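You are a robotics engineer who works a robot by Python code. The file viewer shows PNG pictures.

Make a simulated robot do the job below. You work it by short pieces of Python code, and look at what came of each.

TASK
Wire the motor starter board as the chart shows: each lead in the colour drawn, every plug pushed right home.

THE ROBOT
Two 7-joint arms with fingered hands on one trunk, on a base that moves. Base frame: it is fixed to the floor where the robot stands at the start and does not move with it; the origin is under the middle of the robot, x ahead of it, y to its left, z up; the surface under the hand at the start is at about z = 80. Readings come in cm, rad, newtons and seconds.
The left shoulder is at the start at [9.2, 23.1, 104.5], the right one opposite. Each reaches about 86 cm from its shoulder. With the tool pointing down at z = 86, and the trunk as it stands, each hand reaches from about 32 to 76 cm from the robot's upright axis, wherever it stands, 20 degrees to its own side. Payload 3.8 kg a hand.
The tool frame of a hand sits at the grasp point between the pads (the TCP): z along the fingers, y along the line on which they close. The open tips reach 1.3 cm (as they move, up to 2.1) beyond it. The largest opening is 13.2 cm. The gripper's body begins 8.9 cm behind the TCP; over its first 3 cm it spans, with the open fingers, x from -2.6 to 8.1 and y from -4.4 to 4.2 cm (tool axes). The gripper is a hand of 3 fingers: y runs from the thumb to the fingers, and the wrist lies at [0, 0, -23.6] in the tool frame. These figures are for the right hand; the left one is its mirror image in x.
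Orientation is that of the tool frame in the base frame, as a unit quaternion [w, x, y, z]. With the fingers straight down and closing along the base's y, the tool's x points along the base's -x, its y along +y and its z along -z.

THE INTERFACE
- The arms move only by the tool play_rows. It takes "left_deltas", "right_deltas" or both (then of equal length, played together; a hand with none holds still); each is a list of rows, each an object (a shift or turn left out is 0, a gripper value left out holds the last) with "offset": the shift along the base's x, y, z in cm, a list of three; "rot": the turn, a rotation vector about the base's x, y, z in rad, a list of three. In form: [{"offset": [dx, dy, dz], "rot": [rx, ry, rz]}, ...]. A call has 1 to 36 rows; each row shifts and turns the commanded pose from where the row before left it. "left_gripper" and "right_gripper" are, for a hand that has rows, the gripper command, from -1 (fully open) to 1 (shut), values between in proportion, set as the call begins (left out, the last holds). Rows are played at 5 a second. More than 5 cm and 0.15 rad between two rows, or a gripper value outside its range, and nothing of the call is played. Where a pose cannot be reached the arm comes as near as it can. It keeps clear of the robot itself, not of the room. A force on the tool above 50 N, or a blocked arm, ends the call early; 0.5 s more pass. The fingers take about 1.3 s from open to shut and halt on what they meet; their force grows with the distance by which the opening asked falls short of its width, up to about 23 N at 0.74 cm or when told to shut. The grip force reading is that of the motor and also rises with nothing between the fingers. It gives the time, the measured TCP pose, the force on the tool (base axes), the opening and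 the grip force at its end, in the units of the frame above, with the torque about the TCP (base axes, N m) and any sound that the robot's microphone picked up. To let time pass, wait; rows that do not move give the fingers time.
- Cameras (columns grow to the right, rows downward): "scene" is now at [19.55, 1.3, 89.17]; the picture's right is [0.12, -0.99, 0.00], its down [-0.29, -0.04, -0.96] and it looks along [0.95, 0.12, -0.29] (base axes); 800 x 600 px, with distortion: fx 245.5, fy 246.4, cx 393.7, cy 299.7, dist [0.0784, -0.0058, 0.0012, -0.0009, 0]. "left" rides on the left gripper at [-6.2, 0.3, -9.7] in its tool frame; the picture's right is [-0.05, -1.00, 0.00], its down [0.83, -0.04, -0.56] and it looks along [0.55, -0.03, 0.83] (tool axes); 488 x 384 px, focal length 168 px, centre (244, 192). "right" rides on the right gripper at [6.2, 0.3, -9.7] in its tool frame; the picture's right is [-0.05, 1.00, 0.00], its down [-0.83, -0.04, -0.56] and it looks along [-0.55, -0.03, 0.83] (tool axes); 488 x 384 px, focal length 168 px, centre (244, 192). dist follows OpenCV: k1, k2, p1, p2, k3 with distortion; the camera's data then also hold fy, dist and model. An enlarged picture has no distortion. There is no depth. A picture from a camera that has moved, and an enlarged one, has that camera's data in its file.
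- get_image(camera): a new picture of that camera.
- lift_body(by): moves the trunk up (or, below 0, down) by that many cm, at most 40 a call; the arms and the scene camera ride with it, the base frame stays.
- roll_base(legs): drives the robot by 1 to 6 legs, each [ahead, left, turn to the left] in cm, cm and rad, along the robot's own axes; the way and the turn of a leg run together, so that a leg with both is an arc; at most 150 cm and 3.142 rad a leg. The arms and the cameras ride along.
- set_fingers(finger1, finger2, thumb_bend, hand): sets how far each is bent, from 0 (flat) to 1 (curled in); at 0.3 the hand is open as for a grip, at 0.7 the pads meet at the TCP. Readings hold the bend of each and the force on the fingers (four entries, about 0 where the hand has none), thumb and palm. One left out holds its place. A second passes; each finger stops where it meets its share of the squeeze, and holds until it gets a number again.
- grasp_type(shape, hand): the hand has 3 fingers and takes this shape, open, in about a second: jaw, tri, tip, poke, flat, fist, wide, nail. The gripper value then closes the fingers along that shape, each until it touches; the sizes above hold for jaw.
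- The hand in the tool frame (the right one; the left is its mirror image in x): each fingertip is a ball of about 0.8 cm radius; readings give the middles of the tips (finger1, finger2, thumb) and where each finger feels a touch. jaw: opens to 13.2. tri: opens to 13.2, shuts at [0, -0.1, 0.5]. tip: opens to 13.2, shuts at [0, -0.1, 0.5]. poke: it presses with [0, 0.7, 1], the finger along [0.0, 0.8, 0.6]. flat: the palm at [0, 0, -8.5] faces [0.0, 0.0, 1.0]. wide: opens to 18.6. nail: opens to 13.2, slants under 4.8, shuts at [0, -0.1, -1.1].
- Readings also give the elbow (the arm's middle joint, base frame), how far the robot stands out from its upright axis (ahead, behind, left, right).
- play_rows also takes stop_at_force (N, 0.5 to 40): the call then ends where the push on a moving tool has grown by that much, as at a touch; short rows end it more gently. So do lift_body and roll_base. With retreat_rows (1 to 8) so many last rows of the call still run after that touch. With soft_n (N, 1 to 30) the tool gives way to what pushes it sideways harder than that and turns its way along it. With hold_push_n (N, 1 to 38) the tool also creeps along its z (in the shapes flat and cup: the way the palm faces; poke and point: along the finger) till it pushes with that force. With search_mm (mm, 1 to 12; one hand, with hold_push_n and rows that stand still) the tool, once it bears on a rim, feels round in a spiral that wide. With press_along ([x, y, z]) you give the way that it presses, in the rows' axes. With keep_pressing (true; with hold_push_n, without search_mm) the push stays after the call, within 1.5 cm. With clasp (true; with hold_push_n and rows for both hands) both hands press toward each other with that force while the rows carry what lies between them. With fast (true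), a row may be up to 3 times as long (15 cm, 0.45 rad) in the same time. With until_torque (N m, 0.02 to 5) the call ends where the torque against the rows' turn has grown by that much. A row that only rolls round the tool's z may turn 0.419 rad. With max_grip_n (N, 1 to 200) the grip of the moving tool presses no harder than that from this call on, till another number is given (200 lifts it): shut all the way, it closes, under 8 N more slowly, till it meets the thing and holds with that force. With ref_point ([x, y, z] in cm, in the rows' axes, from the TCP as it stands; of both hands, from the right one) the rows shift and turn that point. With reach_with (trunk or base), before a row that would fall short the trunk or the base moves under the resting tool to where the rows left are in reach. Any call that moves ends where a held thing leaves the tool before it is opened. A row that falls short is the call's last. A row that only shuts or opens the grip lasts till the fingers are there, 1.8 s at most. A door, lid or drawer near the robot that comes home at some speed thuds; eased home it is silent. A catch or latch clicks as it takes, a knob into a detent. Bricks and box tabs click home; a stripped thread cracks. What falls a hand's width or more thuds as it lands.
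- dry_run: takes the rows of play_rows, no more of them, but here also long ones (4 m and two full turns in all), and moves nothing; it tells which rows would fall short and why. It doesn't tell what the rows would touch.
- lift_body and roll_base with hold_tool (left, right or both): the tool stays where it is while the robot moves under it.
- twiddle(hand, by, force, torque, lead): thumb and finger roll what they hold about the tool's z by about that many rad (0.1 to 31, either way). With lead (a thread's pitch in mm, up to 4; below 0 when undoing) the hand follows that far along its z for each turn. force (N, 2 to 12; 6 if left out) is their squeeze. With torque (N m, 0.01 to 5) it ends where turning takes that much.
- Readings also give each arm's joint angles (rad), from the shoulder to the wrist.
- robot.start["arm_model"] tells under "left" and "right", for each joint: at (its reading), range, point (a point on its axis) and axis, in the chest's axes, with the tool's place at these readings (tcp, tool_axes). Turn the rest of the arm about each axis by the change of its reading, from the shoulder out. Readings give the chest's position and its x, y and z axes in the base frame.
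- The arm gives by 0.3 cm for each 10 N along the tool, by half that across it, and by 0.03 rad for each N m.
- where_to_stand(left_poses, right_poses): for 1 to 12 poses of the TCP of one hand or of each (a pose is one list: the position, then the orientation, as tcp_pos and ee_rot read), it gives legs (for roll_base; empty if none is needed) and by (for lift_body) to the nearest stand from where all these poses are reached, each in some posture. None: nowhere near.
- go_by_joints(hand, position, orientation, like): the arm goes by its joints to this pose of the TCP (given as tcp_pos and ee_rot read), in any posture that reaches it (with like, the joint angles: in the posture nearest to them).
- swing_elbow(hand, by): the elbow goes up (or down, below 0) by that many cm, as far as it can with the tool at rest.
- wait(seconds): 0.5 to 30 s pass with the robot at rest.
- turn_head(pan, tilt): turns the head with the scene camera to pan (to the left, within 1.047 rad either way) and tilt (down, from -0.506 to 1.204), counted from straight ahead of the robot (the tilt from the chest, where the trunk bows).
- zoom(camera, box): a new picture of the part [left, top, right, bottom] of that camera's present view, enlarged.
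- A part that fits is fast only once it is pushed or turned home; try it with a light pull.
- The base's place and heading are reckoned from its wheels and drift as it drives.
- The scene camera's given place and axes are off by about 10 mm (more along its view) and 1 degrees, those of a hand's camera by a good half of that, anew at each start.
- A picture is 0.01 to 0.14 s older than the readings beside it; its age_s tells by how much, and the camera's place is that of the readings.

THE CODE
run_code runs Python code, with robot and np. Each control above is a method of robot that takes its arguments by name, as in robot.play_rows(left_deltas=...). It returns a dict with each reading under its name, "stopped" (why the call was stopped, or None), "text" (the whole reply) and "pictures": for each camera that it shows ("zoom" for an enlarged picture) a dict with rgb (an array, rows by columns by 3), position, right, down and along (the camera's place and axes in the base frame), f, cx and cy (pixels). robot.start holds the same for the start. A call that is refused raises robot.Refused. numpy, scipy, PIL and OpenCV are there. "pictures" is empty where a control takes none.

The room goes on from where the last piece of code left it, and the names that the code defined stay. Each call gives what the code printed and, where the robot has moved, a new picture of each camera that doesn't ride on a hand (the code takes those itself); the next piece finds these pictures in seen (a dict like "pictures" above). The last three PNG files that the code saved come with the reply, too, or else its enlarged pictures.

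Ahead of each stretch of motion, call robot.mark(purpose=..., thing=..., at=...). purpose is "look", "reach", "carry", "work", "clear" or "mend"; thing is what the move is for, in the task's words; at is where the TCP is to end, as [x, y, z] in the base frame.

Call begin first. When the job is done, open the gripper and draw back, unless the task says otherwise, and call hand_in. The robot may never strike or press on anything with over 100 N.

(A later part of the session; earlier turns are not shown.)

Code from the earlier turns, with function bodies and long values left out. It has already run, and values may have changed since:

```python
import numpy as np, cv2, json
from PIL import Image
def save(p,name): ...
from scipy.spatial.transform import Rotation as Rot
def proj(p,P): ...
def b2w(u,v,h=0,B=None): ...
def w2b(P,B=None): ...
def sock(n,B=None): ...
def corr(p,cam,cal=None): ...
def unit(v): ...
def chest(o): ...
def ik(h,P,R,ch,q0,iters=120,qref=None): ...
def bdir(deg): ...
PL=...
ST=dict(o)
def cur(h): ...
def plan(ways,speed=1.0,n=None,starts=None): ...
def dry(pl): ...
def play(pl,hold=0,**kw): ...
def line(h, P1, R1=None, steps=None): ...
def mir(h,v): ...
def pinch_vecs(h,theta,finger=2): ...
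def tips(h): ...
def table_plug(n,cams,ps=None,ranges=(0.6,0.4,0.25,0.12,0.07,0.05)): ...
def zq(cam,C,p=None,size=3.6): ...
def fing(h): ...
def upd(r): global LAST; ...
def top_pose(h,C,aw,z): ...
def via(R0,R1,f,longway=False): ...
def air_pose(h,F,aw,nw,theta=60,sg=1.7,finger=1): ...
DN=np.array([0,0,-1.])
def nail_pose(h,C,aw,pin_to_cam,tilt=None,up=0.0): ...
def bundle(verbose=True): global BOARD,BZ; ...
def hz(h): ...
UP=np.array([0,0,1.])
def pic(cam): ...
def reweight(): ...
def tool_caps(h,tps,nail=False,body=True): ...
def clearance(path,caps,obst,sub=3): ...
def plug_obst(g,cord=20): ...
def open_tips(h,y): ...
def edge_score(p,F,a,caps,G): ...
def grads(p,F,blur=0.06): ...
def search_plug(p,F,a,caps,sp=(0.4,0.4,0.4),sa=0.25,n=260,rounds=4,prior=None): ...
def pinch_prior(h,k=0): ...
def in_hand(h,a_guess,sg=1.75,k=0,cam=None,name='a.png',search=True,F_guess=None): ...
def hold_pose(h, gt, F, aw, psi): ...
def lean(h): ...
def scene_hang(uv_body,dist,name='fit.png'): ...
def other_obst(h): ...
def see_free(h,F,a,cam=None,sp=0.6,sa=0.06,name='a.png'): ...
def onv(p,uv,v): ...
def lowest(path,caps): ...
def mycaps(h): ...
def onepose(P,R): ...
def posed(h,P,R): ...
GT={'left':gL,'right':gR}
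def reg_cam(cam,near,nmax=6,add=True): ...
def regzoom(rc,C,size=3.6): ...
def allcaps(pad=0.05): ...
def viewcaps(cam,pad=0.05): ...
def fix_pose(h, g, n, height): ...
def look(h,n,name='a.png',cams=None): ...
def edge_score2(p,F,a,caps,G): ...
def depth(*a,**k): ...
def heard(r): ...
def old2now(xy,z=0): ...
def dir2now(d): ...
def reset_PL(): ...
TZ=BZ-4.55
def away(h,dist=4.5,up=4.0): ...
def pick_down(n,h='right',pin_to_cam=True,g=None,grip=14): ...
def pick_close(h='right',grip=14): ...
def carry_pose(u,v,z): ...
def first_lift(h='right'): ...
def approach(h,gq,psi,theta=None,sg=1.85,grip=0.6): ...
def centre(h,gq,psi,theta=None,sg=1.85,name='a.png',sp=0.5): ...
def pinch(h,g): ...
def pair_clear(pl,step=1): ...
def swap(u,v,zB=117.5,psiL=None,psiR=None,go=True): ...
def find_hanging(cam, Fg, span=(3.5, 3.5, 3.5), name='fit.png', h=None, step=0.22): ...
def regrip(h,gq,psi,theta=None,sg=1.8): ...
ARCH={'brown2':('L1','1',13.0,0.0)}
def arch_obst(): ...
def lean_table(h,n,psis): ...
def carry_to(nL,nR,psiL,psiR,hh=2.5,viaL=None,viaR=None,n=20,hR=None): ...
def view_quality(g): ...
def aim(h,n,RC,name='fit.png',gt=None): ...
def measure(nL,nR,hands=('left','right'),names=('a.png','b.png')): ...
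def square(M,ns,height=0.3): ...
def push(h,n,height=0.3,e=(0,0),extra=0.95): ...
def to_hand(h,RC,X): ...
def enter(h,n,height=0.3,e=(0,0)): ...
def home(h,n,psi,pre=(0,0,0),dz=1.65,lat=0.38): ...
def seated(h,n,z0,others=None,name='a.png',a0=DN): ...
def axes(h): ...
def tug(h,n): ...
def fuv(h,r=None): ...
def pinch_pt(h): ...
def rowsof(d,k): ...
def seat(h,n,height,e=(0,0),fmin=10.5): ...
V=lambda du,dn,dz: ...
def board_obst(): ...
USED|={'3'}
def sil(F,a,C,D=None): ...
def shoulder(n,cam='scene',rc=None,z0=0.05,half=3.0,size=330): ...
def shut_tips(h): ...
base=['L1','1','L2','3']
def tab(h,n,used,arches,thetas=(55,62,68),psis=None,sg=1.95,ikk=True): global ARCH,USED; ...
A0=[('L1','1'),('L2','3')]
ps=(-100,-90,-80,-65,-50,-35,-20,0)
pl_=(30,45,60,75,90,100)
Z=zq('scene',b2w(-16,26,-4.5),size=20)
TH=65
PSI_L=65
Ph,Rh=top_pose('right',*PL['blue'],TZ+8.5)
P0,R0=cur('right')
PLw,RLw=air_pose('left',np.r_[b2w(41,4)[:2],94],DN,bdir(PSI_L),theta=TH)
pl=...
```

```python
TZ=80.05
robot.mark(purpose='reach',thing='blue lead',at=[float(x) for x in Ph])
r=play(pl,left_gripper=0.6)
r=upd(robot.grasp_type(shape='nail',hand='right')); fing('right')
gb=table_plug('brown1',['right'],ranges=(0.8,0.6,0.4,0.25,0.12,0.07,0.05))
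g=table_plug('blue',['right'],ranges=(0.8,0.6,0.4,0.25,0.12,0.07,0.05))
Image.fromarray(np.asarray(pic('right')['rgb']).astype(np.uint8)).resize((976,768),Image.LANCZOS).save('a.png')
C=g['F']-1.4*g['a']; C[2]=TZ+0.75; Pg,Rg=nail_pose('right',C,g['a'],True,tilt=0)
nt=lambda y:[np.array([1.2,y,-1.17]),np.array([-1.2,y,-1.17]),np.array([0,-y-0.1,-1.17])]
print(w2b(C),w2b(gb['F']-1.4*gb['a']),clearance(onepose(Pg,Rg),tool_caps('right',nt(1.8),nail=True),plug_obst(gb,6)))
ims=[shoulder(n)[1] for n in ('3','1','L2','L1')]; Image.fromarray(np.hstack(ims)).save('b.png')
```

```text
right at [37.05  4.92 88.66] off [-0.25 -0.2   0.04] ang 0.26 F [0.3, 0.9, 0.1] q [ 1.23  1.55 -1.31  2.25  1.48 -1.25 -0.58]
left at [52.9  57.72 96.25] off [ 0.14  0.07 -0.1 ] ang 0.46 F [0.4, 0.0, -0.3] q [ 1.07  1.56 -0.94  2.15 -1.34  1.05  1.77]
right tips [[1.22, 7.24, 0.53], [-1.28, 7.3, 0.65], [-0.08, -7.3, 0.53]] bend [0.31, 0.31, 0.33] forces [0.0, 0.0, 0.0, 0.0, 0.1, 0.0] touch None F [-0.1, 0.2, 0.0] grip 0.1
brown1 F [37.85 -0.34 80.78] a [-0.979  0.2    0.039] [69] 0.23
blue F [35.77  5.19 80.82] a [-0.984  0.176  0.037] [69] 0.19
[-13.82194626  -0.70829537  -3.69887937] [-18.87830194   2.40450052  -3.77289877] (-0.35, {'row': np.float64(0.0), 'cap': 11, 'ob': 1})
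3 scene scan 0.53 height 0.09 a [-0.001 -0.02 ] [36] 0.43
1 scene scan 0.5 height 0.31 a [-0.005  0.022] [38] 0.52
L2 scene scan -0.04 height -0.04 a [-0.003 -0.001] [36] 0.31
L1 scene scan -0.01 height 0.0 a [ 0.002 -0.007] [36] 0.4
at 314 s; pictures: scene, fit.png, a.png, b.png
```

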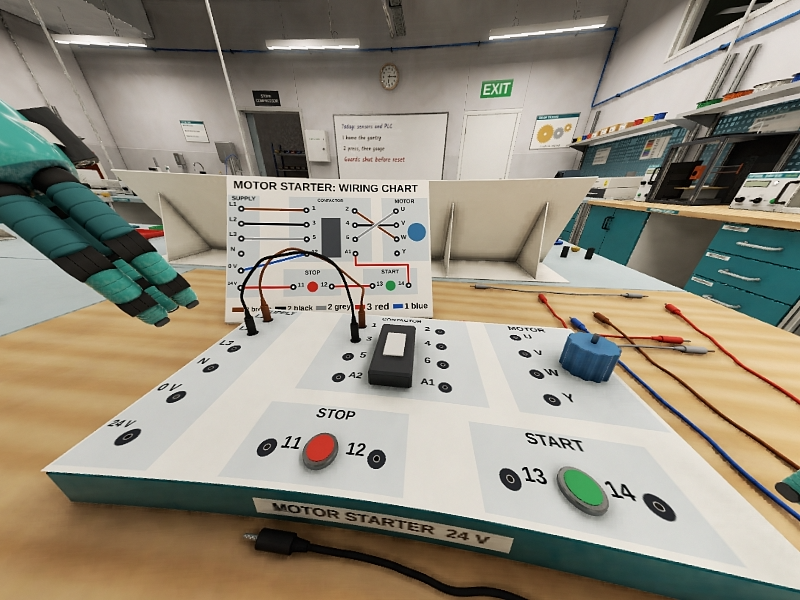

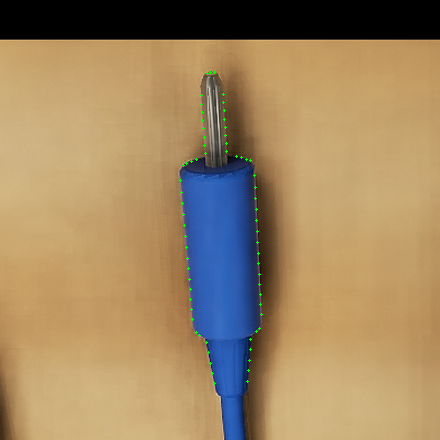

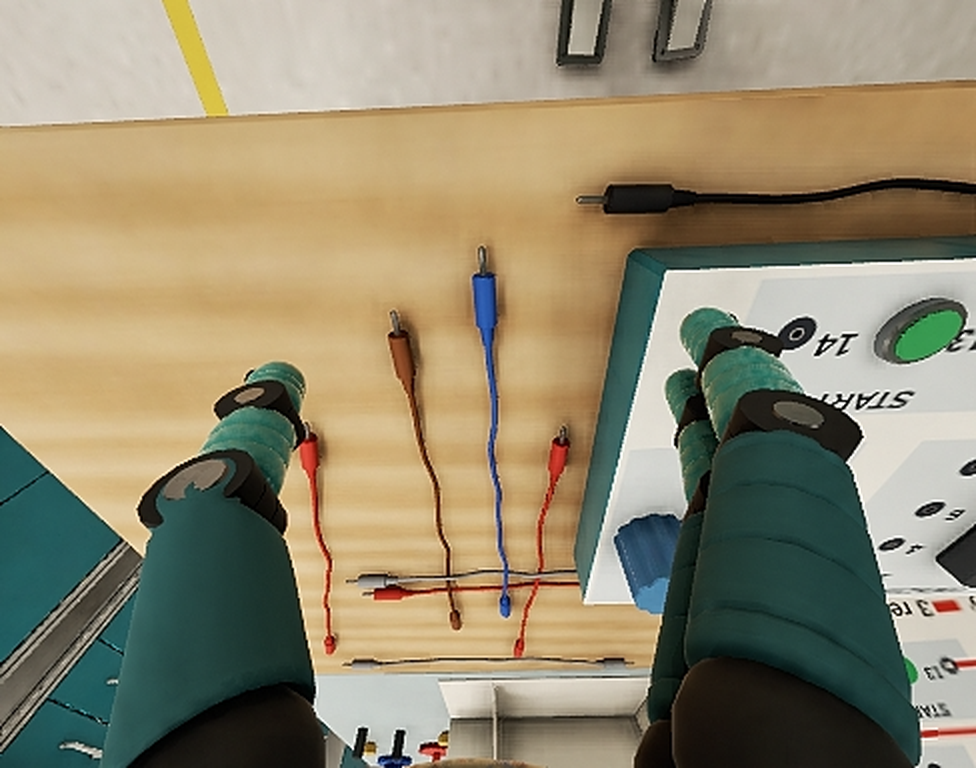

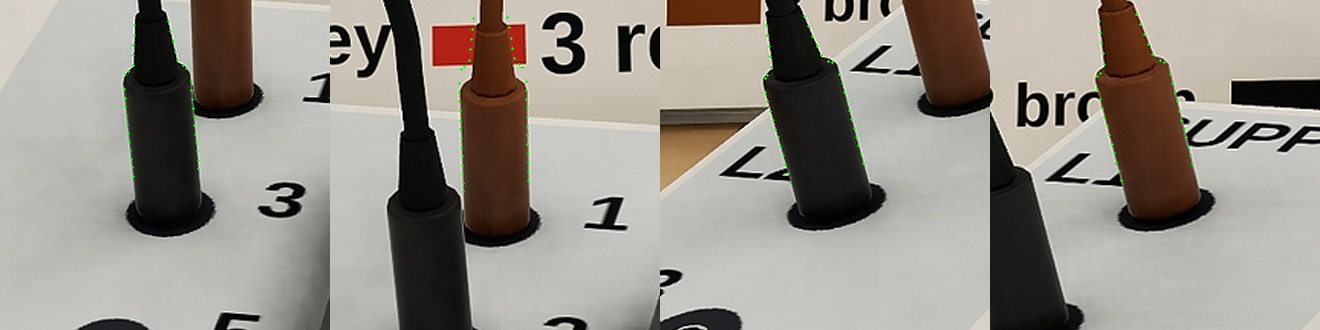

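```python
import io,contextlib
def quiet(f,*a,**k):
    with contextlib.redirect_stdout(io.StringIO()): return f(*a,**k)
def elev_view(n,cam='scene',rc=None,px=100,z0=-0.9,z1=4.6,w=1.3,gamma=0.55):
    rc=rc or quiet(reg_cam,cam,[n],4); Z=regzoom(rc,sock(n)+[0,0,1.8]); C=np.array(Z['position']); S=sock(n)
    d=unit((S-C)*[1,1,0]); e=np.cross(d,UP); xs=np.arange(-w,w,1/px); zs=np.arange(z1,z0,-1/px); X,Y=np.meshgrid(xs,zs)
    uv=proj(Z,S+X.reshape(-1,1)*e+Y.reshape(-1,1)*UP).reshape(len(zs),len(xs),2).astype(np.float32)
    im=cv2.remap(np.asarray(Z['rgb']).astype(np.uint8),uv[...,0],uv[...,1],cv2.INTER_CUBIC); im=(255*(im/255.)**gamma).astype(np.uint8).copy()
    D=np.linalg.norm((S-C)[:2]); H=C[2]-S[2]
    def mark(x,dy,z,col):   # point at lateral x, dy toward the camera, height z
        k=D/(D-dy); zz=H+(z-H)*k; cv2.circle(im,(int(round((x*k+w)*px)),int(round((z1-zz)*px))),1,col,-1)
    for t in np.radians(np.arange(0,360,15)):
        if np.sin(t)>=0:
            mark(0.8*np.cos(t),0.8*np.sin(t),0,(255,255,0)); mark(0.59*np.cos(t),0.59*np.sin(t),0,(0,255,0))
        mark(0.56*np.cos(t),0.56*np.sin(t),2.8,(0,255,0)) if np.sin(t)<=0 else None
    for x in (-0.28,0.28): mark(x,0,4.0,(0,255,0))
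    cv2.putText(im,n,(4,20),cv2.FONT_HERSHEY_SIMPLEX,0.7,(255,0,255),2); return im
Image.fromarray(np.hstack([elev_view(n,px=130) for n in ('3','1','L2','L1')])).save('b.png')
```

```text
at 314 s; pictures: b.png
```

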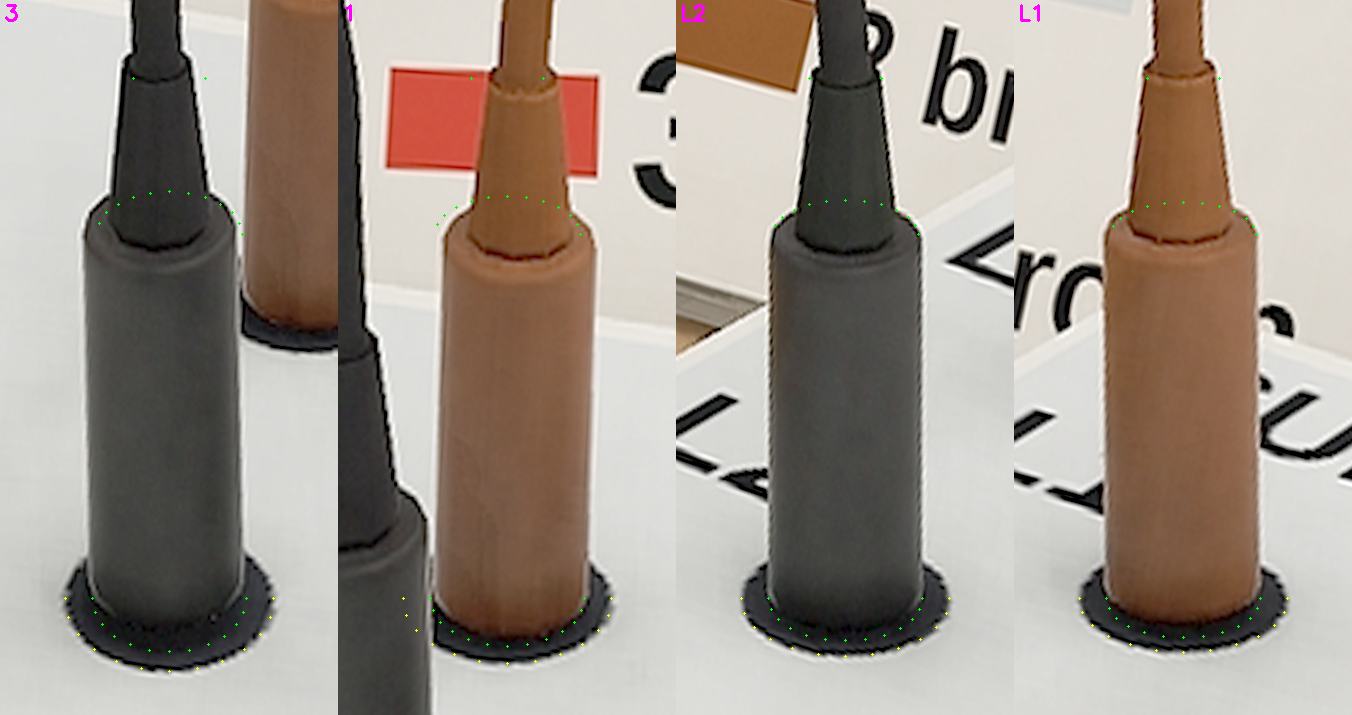

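```python
def pick_down(n,h='right',pin_to_cam=True,g=None,yaw=0,shift=(0,0),grip=0.66,via_=None):
    def tgt(g):
        C=g['F']-1.4*g['a']; C[2]=TZ+0.75; aw=Rot.from_rotvec([0,0,np.radians(yaw)]).apply(g['a'])
        Pg,Rg=nail_pose(h,C,aw,pin_to_cam,tilt=0); return Pg+Rg@np.array([shift[0],shift[1],0]),Rg
    Pg,Rg=tgt(g)
    r=play(plan({h:(via_ or [])+[(Pg+[0,0,1.3],Rg)]},n=8),hold=1,**{h+'_gripper':grip})
    pic(h); g=table_plug(n,[h],ranges=(0.5,0.3,0.2,0.12,0.07,0.05)); zc_=(g['F']-1.4*g['a'])[2]
    Pg,Rg=tgt(g); P0=cur(h)[0]; print('corr',(Pg-P0).round(2),'plug z',round(zc_-TZ,2),ST[h+'_fingertips'])
    pl=line(h,Pg+[0,0,0.3],Rg,[0.4,0.75,1.0]); P,R=pl[h]
    P=np.vstack([P]+[P[-1]-[0,0,0.12*k] for k in range(1,7)]); R=Rot.from_quat(np.vstack([R.as_quat()]+[R[-1].as_quat()]*6))
    r=play({h:(P,R)},stop_at_force=2.5); pic(h); fing(h); print('tips over bench',(tips(h)[:,2]-TZ).round(2))
    P,R=cur(h); print('plug centre in tool',(R.T@(g['F']-1.4*g['a']-P)).round(2))
    return g
for yaw in (0,8,-8,12,-12):
    aw=Rot.from_rotvec([0,0,np.radians(yaw)]).apply(g['a']); Pg,Rg=nail_pose('right',C,aw,True,tilt=0); Pg=Pg+Rg@np.array([0,0.1,0])
    print(yaw,clearance(onepose(Pg,Rg),tool_caps('right',nt(1.7),nail=True),plug_obst(gb,6)))
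```

```text
0 (-0.2, {'row': np.float64(0.0), 'cap': 11, 'ob': 1})
8 (-0.21, {'row': np.float64(0.0), 'cap': 11, 'ob': 1})
-8 (0.1, {'row': np.float64(0.0), 'cap': 11, 'ob': 1})
12 (-0.16, {'row': np.float64(0.0), 'cap': 11, 'ob': 1})
-12 (0.33, {'row': np.float64(0.0), 'cap': 11, 'ob': 1})
at 314 s; pictures: none, as the robot has not moved
```

```python
g=pick_down('blue',g=g,yaw=-9,shift=(0,0.1)); Image.fromarray(hz('right')).save('a.png')
```

```text
right at [37.02  5.22 80.63] off [-0.18  0.1  -0.3 ] ang 0.33 F [-0.2, 0.0, -0.1] q [ 1.09  1.42 -1.37  2.15  1.3  -1.16 -0.38]
blue F [35.88  5.21 80.76] a [-0.982  0.183  0.049] [69] 0.27
corr [-0.01 -0.05 -1.1 ] plug z 0.64 [[1.19, 1.97, -1.12], [-1.25, 1.95, -1.21], [0.02, -2.31, -1.32]]
STOPPED stopped in row 8 (right hand): the force on the tool changed by as much as was asked; the commanded pose now lies on the row's line, as far along as the tool got
right at [36.99  5.24 79.62] off [-0.33  0.12  0.41] ang 0.37 F [0.3, -0.1, -0.1] q [ 1.07  1.41 -1.38  2.14  1.26 -1.14 -0.36]
["stopped in row 8 (right hand): the force on the tool changed by as much as was asked; the commanded pose now lies on the row's line, as far along as the tool got"]
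right tips [[1.19, 1.97, -1.12], [-1.21, 1.86, -1.16], [0.02, -2.0, -1.21]] bend [0.69, 0.69, 0.53] forces [0.0, 0.0, 0.1, 0.0, 0.3, 0.0] touch [None, None, [0.05, -1.99, -0.31]] F [0.3, -0.1, -0.1] grip 0.1
tips over bench [0.87 0.92 0.96]
plug centre in tool [-0.16 -0.15 -0.89]
at 318 s; pictures: scene, fit.png, a.png
```

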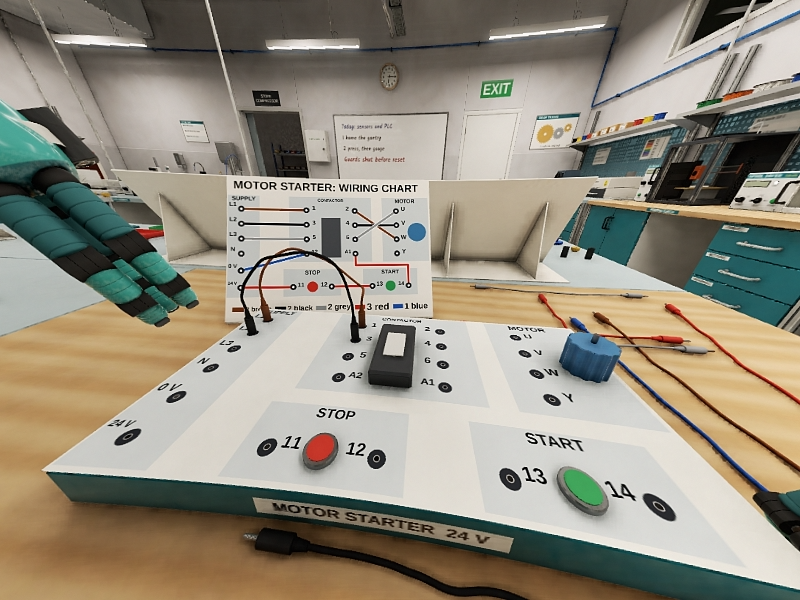

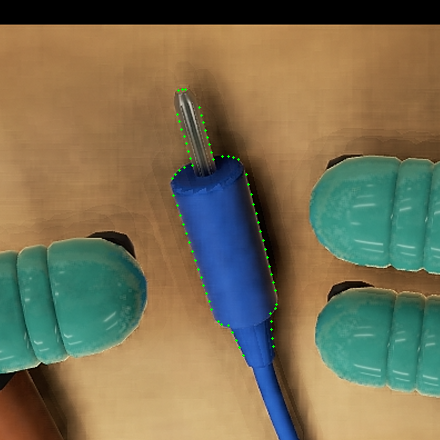

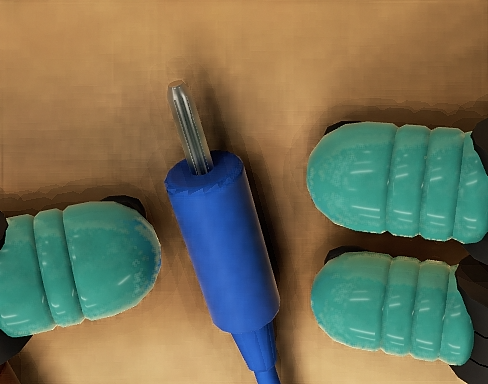

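```python
def pick_close(h='right',grip=14,dx=0.0):
    P,R=cur(h); d=R[:,0]*dx*[1,1,0]
    r=upd(robot.play_rows(**{h+'_deltas':[{'offset':[float(x) for x in d]}]+[{}]*4,h+'_gripper':1.0},hold_push_n=2,max_grip_n=grip)); print(r['stopped'],r[h+'_gripper_width']); fing(h)
    Image.fromarray(hz(h)).save('a.png')
pick_close(dx=-0.15)
robot.mark(purpose='carry',thing='blue lead',at=[float(x) for x in cur('right')[0]+[0,0,3]])
ok=first_lift(); print(ok); Image.fromarray(hz('right')).save('b.png')
```

```text
None 0.78
right tips [[1.31, 0.96, -1.06], [-1.23, 1.13, -1.07], [-0.02, -1.3, -1.34]] bend [0.74, 0.73, 0.89] forces [5.4, 5.6, 0.0, 0.0, 10.6, 0.0] touch [[1.09, 0.4, -1.04], [-1.27, 0.57, -0.95], [0.03, -0.7, -1.07]] F [0.12, 0.2, 1.39] grip 14.2
None
right tips [[1.31, 0.96, -1.06], [-1.23, 1.13, -1.07], [-0.02, -1.3, -1.34]] bend [0.74, 0.73, 0.89] forces [5.2, 5.3, 0.0, 0.0, 10.5, 0.0] touch [[1.16, 0.39, -1.02], [-1.28, 0.42, -1.05], [-0.03, -0.78, -1.13]] F [-0.7, -1.1, -0.1] grip 13.9
touch offsets [0.04, 0.02, 0.21]
True
at 321 s; pictures: scene, a.png, b.png
```

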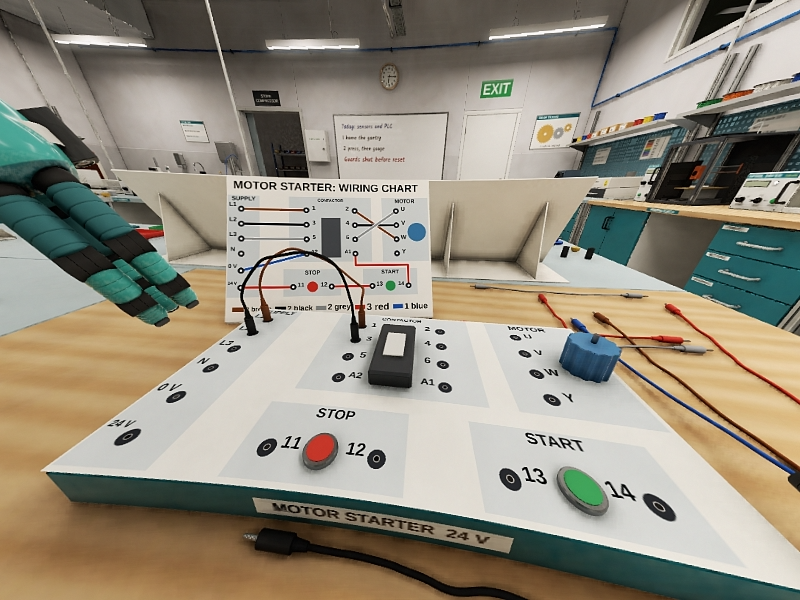

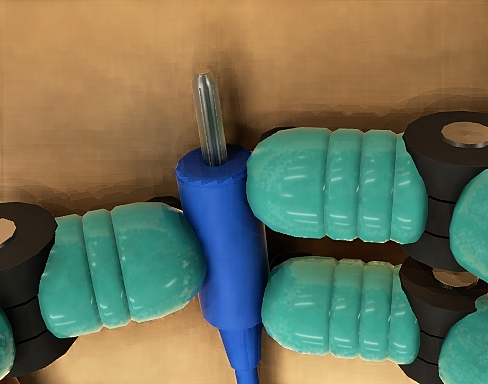

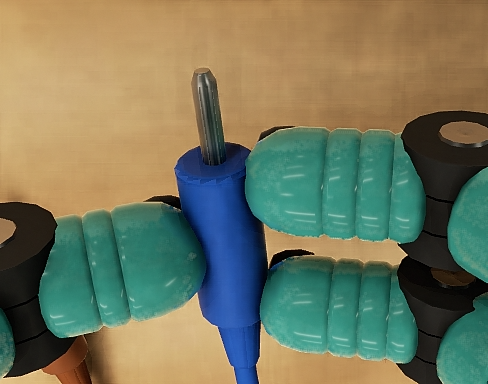

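```python
def B(u,v,z): return np.r_[b2w(u,v)[:2],z]
P0,R0=cur('right'); Pc,Rc=carry_pose(24,1,123)
way=[(B(-13.5,5,99),via(R0,Rc,0.05)),(B(-13,11,118),via(R0,Rc,0.35)),(B(-4,8,127),via(R0,Rc,0.8)),(B(12,3,127),Rc),(Pc,Rc)]
pl=plan({'right':way},speed=0.85); print(len(pl['right'][0]),dry(pl),pair_clear({**pl,'left':(np.array([cur('left')[0]]*len(pl['right'][0])),Rot.from_matrix([cur('left')[1]]*len(pl['right'][0])))}))
far=B(-13,35,TZ); print(np.linalg.norm(pl['right'][0]-far,axis=1).round(0)); print(Rc.round(2))
print(np.linalg.norm(np.diff(pl['right'][0],axis=0),axis=1).round(1))
```

```text
27 every row is in reach (20.22, 26)
[36. 35. 35. 35. 35. 35. 36. 36. 38. 39. 41. 43. 45. 47. 49. 52. 54. 55.
 57. 58. 60. 61. 62. 64. 65. 66. 66.]
[[-0.88 -0.42  0.2 ]
 [-0.33  0.87  0.37]
 [-0.33  0.26 -0.9 ]]
[1.3 2.6 3.3 3.3 3.3 3.3 3.3 3.3 3.3 3.2 3.1 3.  2.9 2.9 3.  3.  3.1 3.1
 3.2 3.2 3.3 3.3 3.3 3.1 2.1 1. ]
at 321 s; pictures: scene
```

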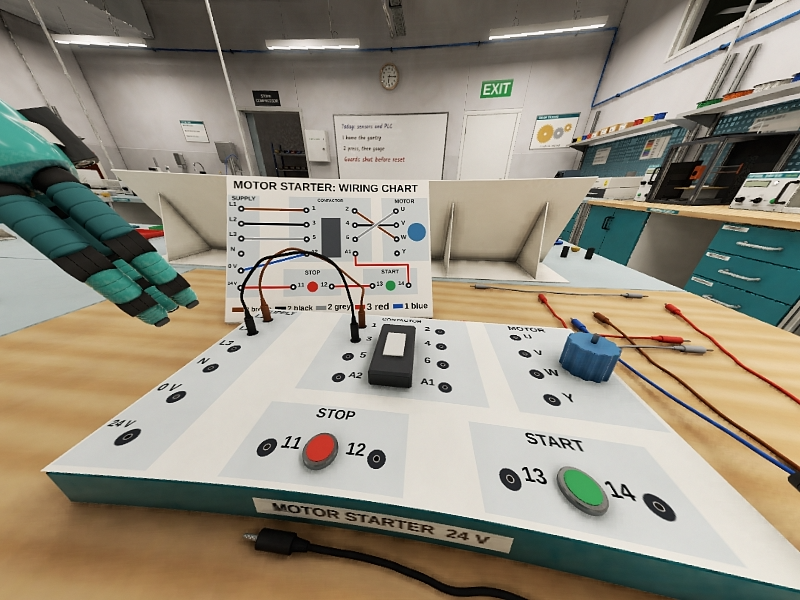

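```python
for vv in (24,21,18,15,12):
    way=[(B(-13.5,vv*0.45,98),via(R0,Rc,0.05)),(B(-13,vv,113),via(R0,Rc,0.3)),(B(-9,vv*0.8,124),via(R0,Rc,0.65)),(B(8,6,127),Rc),(Pc,Rc)]
    pl=plan({'right':way},speed=0.85); t=dry(pl); print(vv,len(pl['right'][0]),t[:120])
    if 'every row' in t: break
robot.mark(purpose='carry',thing='blue lead: lift it so its other plug hangs by the left hand',at=[float(x) for x in Pc])
r=play(pl,hold=3); fing('right'); Image.fromarray(hz('right')).save('b.png')
```

```text
24 30 every row is in reach
right at [ 46.14  41.47 122.91] off [ 0.04 -0.26 -0.09] ang 0.33 F [0.34, 0.12, 0.1] q [ 2.04  0.77 -0.97  1.79  1.93 -1.48 -0.56]
right tips [[1.18, 0.82, -1.24], [-1.19, 0.98, -1.08], [0.02, -1.26, -1.18]] bend [0.74, 0.74, 0.57] forces [5.1, 4.6, 0.1, 0.1, 9.8, 0.1] touch [[1.08, 0.34, -0.9], [-1.22, 0.51, -0.95], [-0.03, -0.74, -0.91]] F [0.34, 0.12, 0.1] grip 14.4
at 328 s; pictures: scene, b.png
```

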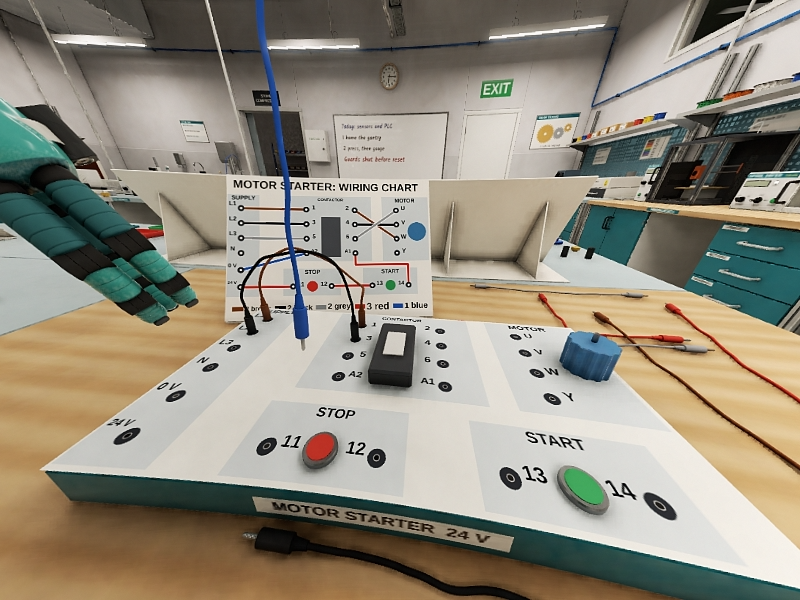

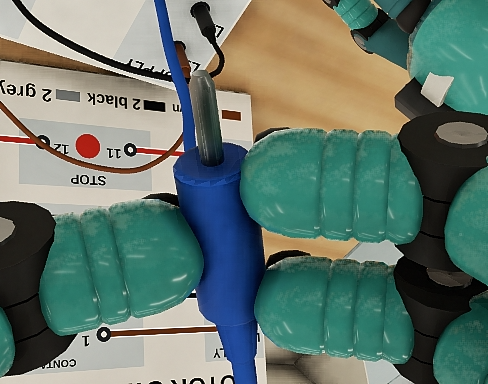

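```python
r=upd(robot.wait(seconds=2.0)); fing('right')
def blob(cam,col,near,rad=9):
    p=pic(cam); pc=corr(p,cam); return pc
g1=find_hanging('scene',B(25,5,91),span=(5,4,6),name='a.png')
g=find_hanging('left',g1['F'] if g1['ok'] else B(25,5,91),name='b.png')
```

```text
right tips [[1.18, 0.91, -1.17], [-1.19, 0.98, -1.08], [0.02, -1.26, -1.18]] bend [0.74, 0.74, 0.58] forces [5.9, 5.9, 0.1, 0.0, 11.9, 0.0] touch [[1.09, 0.46, -1.06], [-1.2, 0.45, -0.91], [0.04, -0.76, -1.05]] F [0.0, -0.04, -0.43] grip 13.9
scene finds F [52.64 44.63 93.33] board [28.1  6.9  8.8] a [-0.049  0.004 -0.999] [73] 0.11 score 73 True
left finds F [55.85 47.65 89.65] board [31.7  9.4  5.1] a [-0.071 -0.033 -0.997] [27] 0.67 score 20 False
at 332 s; pictures: scene, a.png, b.png
```

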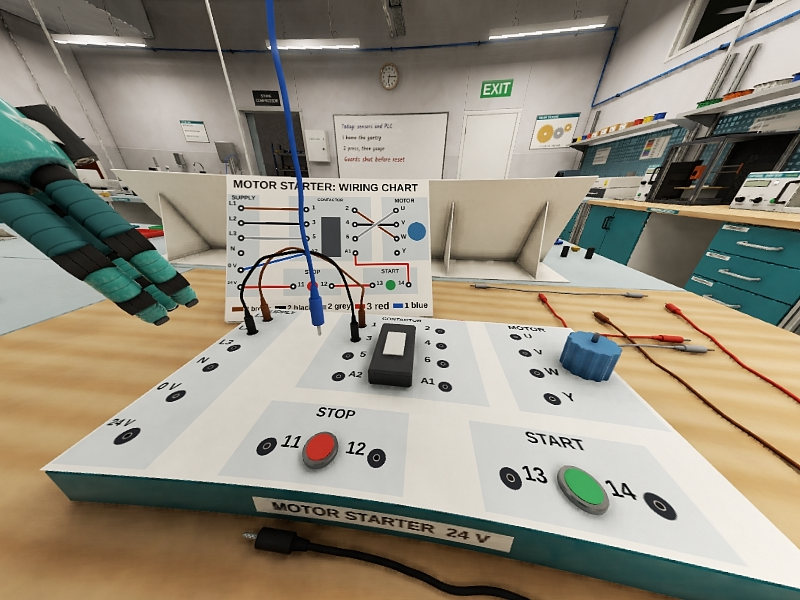

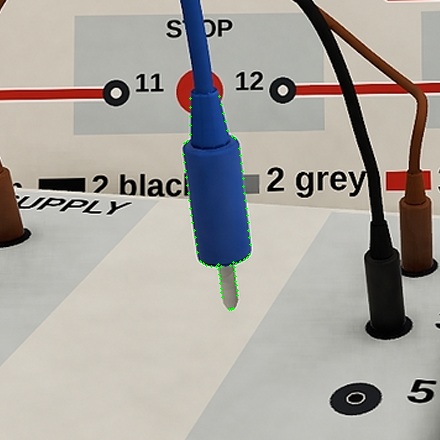

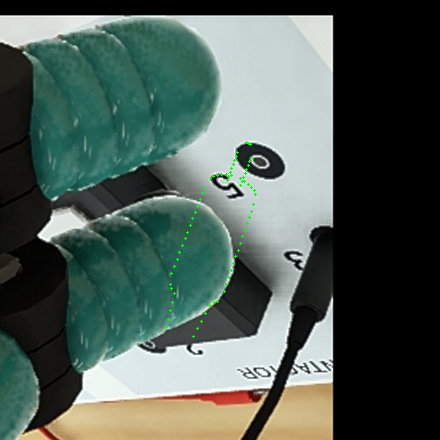

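```python
g=see_free('left',g1['F'],g1['a'],cam='scene',name='a.png'); print((g['F']-g1['F']).round(2))
r=approach('left',g,PSI_L,sg=1.95)
g,ok=centre('left',g,PSI_L,sg=1.95,name='b.png'); print(ok)
```

```text
scene sees F [52.56 44.6  93.37] a [-0.047  0.004 -0.999] tool [7.12 7.78 8.2 ] [-0.372 -0.23   0.899] [72] 0.16 score 70
[-0.08 -0.03  0.04]
((0.09, {'row': np.float64(9.0), 'cap': 9, 'ob': 2}), (9.93, {'row': np.float64(9.0), 'cap': 16, 'ob': 6}), (8.92, {'row': np.float64(9.0), 'cap': 10, 'ob': 34}))
left at [53.31 44.4  95.75] off [ 0.2  -0.01 -0.19] ang 0.4 F [0.17, 0.29, -0.36] q [ 1.27  1.13 -1.02  2.05 -1.55  1.19  2.14]
left sees F [52.87 44.28 93.24] a [-0.052  0.033 -0.998] tool [-1.   -0.33  2.49] [-0.36  -0.272  0.892] [69] 0.36 score 66
off (a,n,u) [ 0.08 -0.46 -0.01] angle 1.7
left at [53.29 43.97 95.74] off [-0.15 -0.04 -0.06] ang 0.25 F [0.13, 0.38, -0.32] q [ 1.3   1.1  -1.03  2.02 -1.54  1.23  2.15]
left sees F [53.18 43.59 93.28] a [-0.044  0.028 -0.999] tool [-0.57 -0.36  2.56] [-0.323 -0.269  0.907] [69] 0.35 score 65
off (a,n,u) [ 0.   -0.73 -0.23] angle 0.8
left at [53.68 43.3  95.78] off [-0.05 -0.04 -0.08] ang 0.3 F [0.28, 0.06, -0.01] q [ 1.31  1.08 -1.03  2.01 -1.56  1.23  2.15]
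left sees F [53.49 42.86 93.25] a [-0.045  0.024 -0.999] tool [-0.53 -0.27  2.6 ] [-0.326 -0.26   0.909] [69] 0.36 score 65
off (a,n,u) [ 0.   -0.82 -0.19] angle 0.6
left at [54.11 42.68 95.72] off [ 0.06  0.07 -0.1 ] ang 0.35 F [0.1, -0.18, -0.27] q [ 1.31  1.07 -1.04  2.   -1.57  1.22  2.16]
False
at 338 s; pictures: scene, a.png, b.png
```

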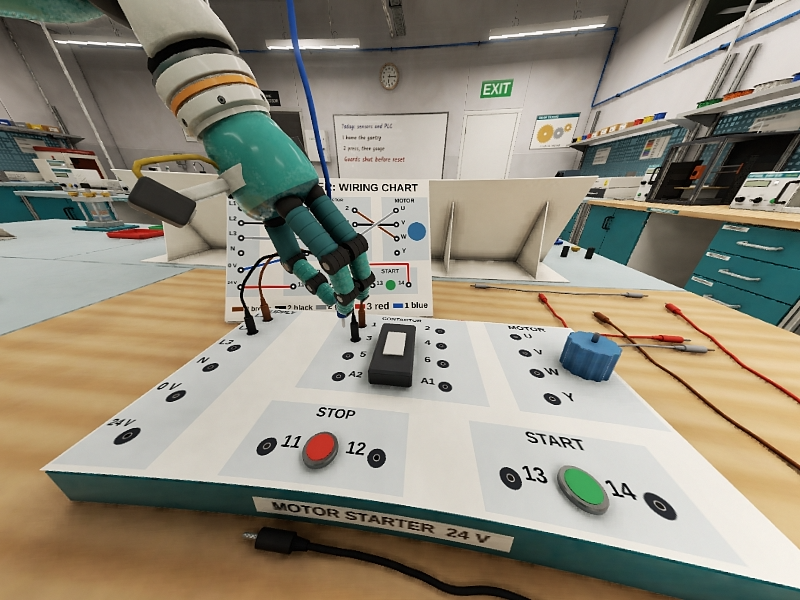

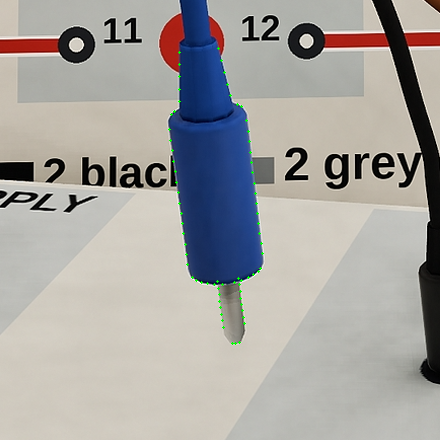

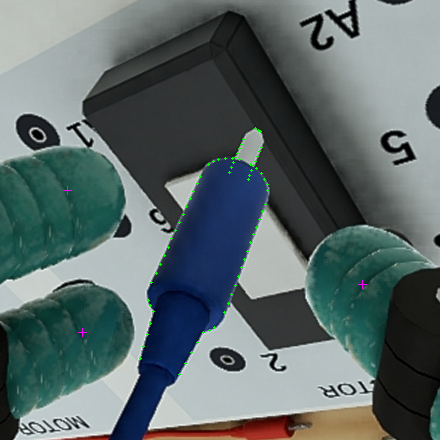

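```python
TH=56
gfree=dict(F=np.array([52.6,44.55,93.25]),a=unit([-0.047,0.01,-1]))
Pg,Rg=air_pose('left',gfree['F'],gfree['a'],bdir(PSI_L),theta=TH,sg=1.95)
robot.mark(purpose='reach',thing='blue lead: a hanging plug',at=[float(x) for x in Pg])
r=play(plan({'left':[(Pg,Rg)]},n=7),hold=4)
def offs(h,g,sg=1.95):
    P,R=cur(h); a,n,u,c=pinch_vecs(h,TH,1); d=g['F']-g['a']*sg-(P+R@c)
    e=np.array([d@(R@a),d@(R@n),d@(R@u)]); ang=np.degrees(np.arccos(np.clip(g['a']@(R@a),-1,1))); print('off (a,n,u)',e.round(2),'angle',round(ang,1)); return e
g=see_free('left',gfree['F'],gfree['a'],sp=0.5,name='a.png'); offs('left',g)
g=see_free('left',g['F'],g['a'],sp=0.3,name='a.png'); offs('left',g); fing('right')
```

```text
left at [53.14 44.17 95.86] off [ 0.01 -0.27 -0.  ] ang 0.25 F [-0.1, 0.33, -0.03] q [ 1.17  1.2  -0.98  2.1  -1.54  1.02  2.06]
left sees F [53.09 43.55 93.24] a [-0.039  0.011 -0.999] tool [-0.7  -0.45  2.57] [-0.446 -0.338  0.829] [71] 0.24 score 66
off (a,n,u) [-0.04 -0.92 -0.23] angle 0.6
left sees F [53.09 43.57 93.26] a [-0.038  0.01  -0.999] tool [-0.7  -0.45  2.55] [-0.445 -0.338  0.829] [71] 0.26 score 68
off (a,n,u) [-0.05 -0.9  -0.23] angle 0.6
right tips [[1.24, 1.04, -1.13], [-1.19, 0.98, -1.08], [0.02, -1.26, -1.18]] bend [0.74, 0.73, 0.89] forces [5.7, 6.1, 0.0, 0.1, 11.1, 0.0] touch [[1.13, 0.38, -0.95], [-1.22, 0.48, -0.88], [-0.06, -0.73, -1.0]] F [-0.1, 0.18, -0.32] grip 14.5
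at 340 s; pictures: scene, a.png
```

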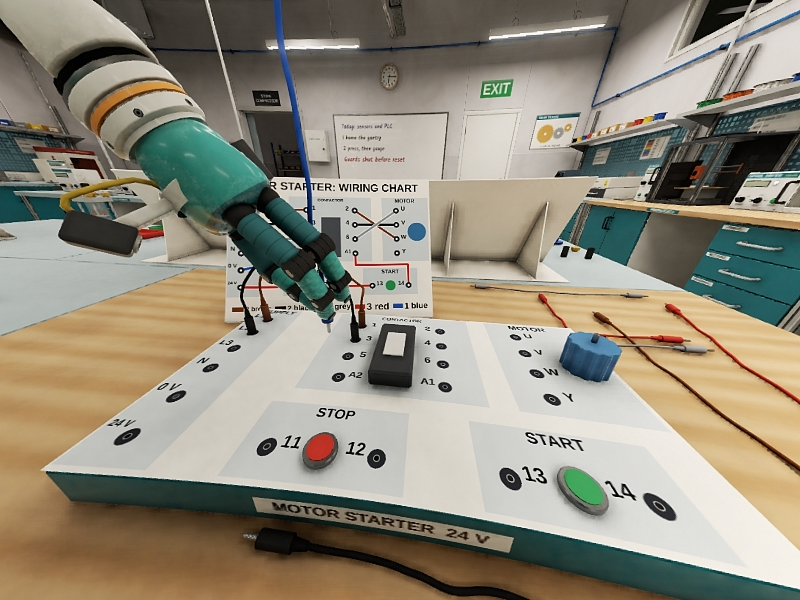

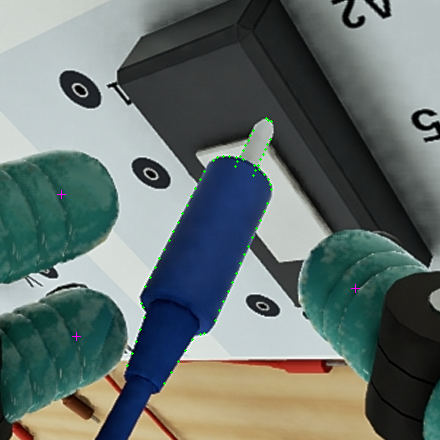

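```python
def pinch(h,g=None):
    r=upd(robot.set_fingers(finger1=0.76,thumb_bend=0.70,hand=h)); fing(h); return r
def centre(h,gq,psi,theta=None,sg=1.95,name='a.png',sp=0.5,its=3):
    theta=TH if theta is None else theta; prev=None
    for it in range(its):
        g=see_free(h,gq['F'],gq['a'],sp=sp if it==0 else 0.25,name=name)
        if g['med']>0.45 or g['n'][0]<40: print('poor fit'); return g,False
        P,R=cur(h); a,n,u,c=pinch_vecs(h,theta,1); d=g['F']-g['a']*sg-(P+R@c)
        e=np.array([d@(R@a),d@(R@n),d@(R@u)]); ang=np.degrees(np.arccos(np.clip(g['a']@(R@a),-1,1))); print('off (a,n,u)',e.round(2),'angle',round(ang,1))
        if abs(e[0])<0.15 and abs(e[1])<0.14 and abs(e[2])<0.4 and ang<6: return g,True
        if it==its-1 or (prev is not None and np.linalg.norm(g['F']-prev)>0.35): print('plug moved or not centred'); return g,False
        Pg,Rg=air_pose(h,g['F'],g['a'],R@n,theta=theta,sg=sg); prev=g['F']
        play(line(h,Pg,Rg,[0.5,1.0] if ang<8 else [0.2,0.5,0.8,1.0]),hold=2); gq=g
    return g,False
g,ok=centre('left',g,PSI_L,name='b.png',sp=0.2); print(ok)
if ok:
    pinch('left'); gi=in_hand('left',DN,sg=1.95); GT['left']=gi['t']
```

```text
left sees F [53.08 43.57 93.26] a [-0.038  0.008 -0.999] tool [-0.71 -0.45  2.54] [-0.444 -0.337  0.83 ] [71] 0.24 score 68
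off (a,n,u) [-0.06 -0.9  -0.23] angle 0.7
left at [53.56 43.47 96.02] off [-0.03  0.01  0.14] ang 0.56 F [0.24, -0.02, -0.07] q [ 1.18  1.18 -0.98  2.09 -1.57  1.01  2.07]
left sees F [52.94 43.73 93.17] a [-0.037  0.015 -0.999] tool [-1.72 -0.69  2.1 ] [-0.464 -0.336  0.819] [70] 0.32 score 67
off (a,n,u) [0.11 0.14 0.04] angle 0.8
left at [53.41 43.54 95.76] off [-0.04 -0.06 -0.02] ang 0.42 F [-0.26, -0.33, -0.12] q [ 1.18  1.18 -0.98  2.09 -1.56  1.03  2.08]
left sees F [52.86 43.66 93.27] a [-0.039  0.014 -0.999] tool [-1.45 -0.61  2.13] [-0.452 -0.333  0.827] [70] 0.31 score 67
off (a,n,u) [-0.01 -0.07 -0.02] angle 0.1
True
left tips [[-1.17, 0.77, 0.11], [1.21, 2.07, 0.51], [-0.02, -1.03, 0.41]] bend [0.71, 0.62, 0.69] forces [15.0, 0.0, 0.0, 0.0, 16.0, 0.0] touch [[-1.03, 0.38, 0.11], None, [-0.43, -0.62, 0.25]] F [-0.06, -0.2, -0.01] grip 15.3
left in hand: F [52.84 43.92 93.38] a [-0.099 -0.03  -0.995] tool [-1.57 -0.7   1.9 ] [-0.466 -0.261  0.845] [60] 0.39 s -2.0 off [0.01 0.1  0.04] a.u -0.09 theta 58
at 345 s; pictures: scene, b.png, a.png
```

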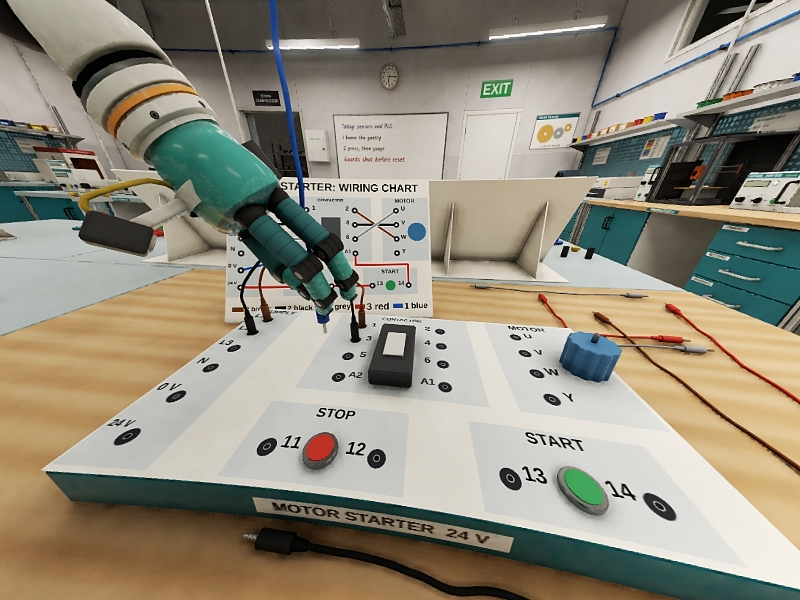

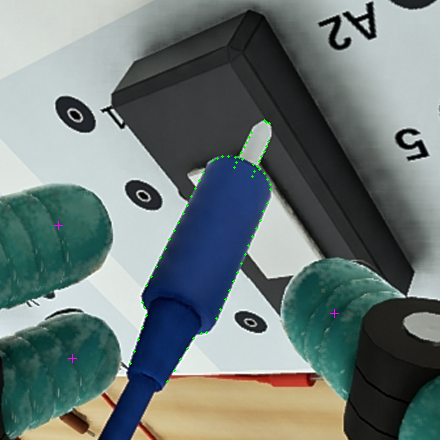

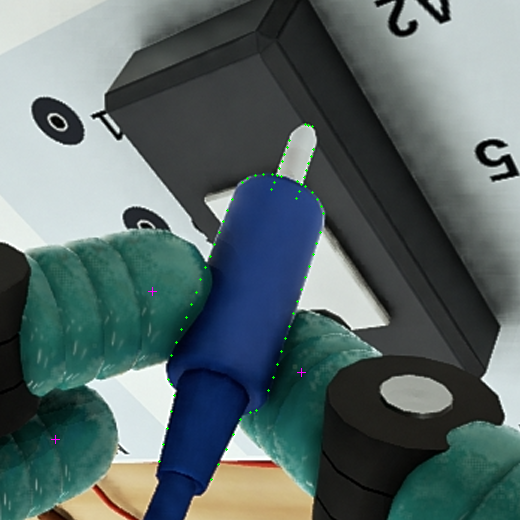

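```python
Arel=swap(33,5); print(Arel,w2b(Arel))
```

```text
(9.05, 22) [28. 27. 26. 24. 22. 21. 20. 19. 18. 17. 16. 16. 15. 15. 15. 15. 16. 16.
 17. 18. 20. 21. 21.] every row is in reach (11.17, {'row': np.float64(22.0), 'cap': 11, 'ob': 37})
left at [ 52.18  49.38 119.95] off [ 0.16 -0.03 -0.08] ang 0.5 F [-0.2, -1.1, -0.7] q [ 1.59  1.41 -0.72  2.02 -1.1   1.42  2.06]
right at [48.97 45.43 98.42] off [-0.06  0.21  0.07] ang 0.26 F [0.1, -0.9, 0.1] q [ 1.59  0.65 -1.24  2.05  1.23 -1.07 -0.37]
right tips [[1.24, 0.98, -1.08], [-1.19, 0.98, -1.08], [0.02, -1.26, -1.18]] bend [0.74, 0.74, 0.58] forces [5.5, 5.9, 0.0, 0.0, 11.4, 0.0] touch [[1.11, 0.4, -1.01], [-1.16, 0.42, -0.87], [-0.03, -0.66, -0.96]] F [0.1, -0.9, 0.1] grip 14.8
left tips [[-1.13, 0.97, 0.17], [1.21, 2.07, 0.51], [0.04, -0.84, 0.24]] bend [0.71, 0.62, 0.69] forces [14.6, 0.0, 0.0, 0.0, 15.5, 0.0] touch [[-0.98, 0.39, 0.07], None, [-0.43, -0.45, 0.23]] F [-0.2, -1.1, -0.7] grip 15.5
[ 50.89498607  45.37528373 100.5       ] [28.5         5.         16.00112063]
at 350 s; pictures: scene
```

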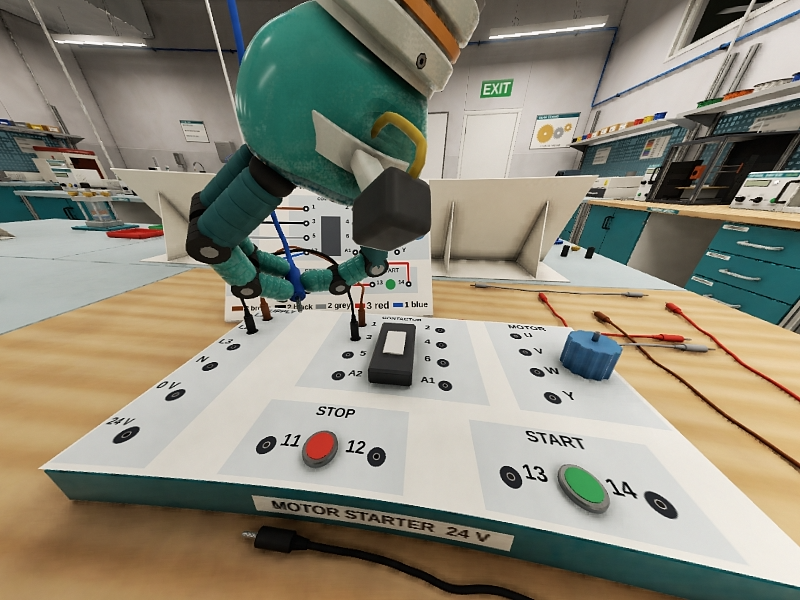

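```python
robot.mark(purpose='reach',thing='blue lead: let the plug hang upright to take it for the socket',at=[float(x) for x in cur('right')[0]])
r=upd(robot.grasp_type(shape='jaw',hand='right')); r=upd(robot.wait(seconds=1.5)); fing('left')
gS=find_hanging('scene',Arel-[0,0,6.5],name='a.png')
gA=find_hanging('right',gS['F'] if gS['ok'] else Arel-[0,0,7],span=(2,2,2) if gS['ok'] else (3.5,3.5,3.5),name='b.png')
```

```text
left tips [[-1.19, 0.9, 0.28], [1.21, 2.07, 0.51], [0.04, -0.84, 0.24]] bend [0.71, 0.62, 0.69] forces [14.4, 0.0, 0.1, 0.0, 14.7, 0.0] touch [[-1.03, 0.38, 0.2], None, [-0.54, -0.52, 0.12]] F [-0.07, 0.06, -0.3] grip 14.3
scene finds F [50.48 44.97 95.26] board [28.   4.7 10.8] a [-0.124 -0.072 -0.99 ] [73] 0.11 score 72 True
right finds F [50.09 44.64 95.37] board [27.6  4.4 10.9] a [-0.147 -0.091 -0.985] [73] 0.17 score 69 True
at 357 s; pictures: scene, a.png, b.png
```

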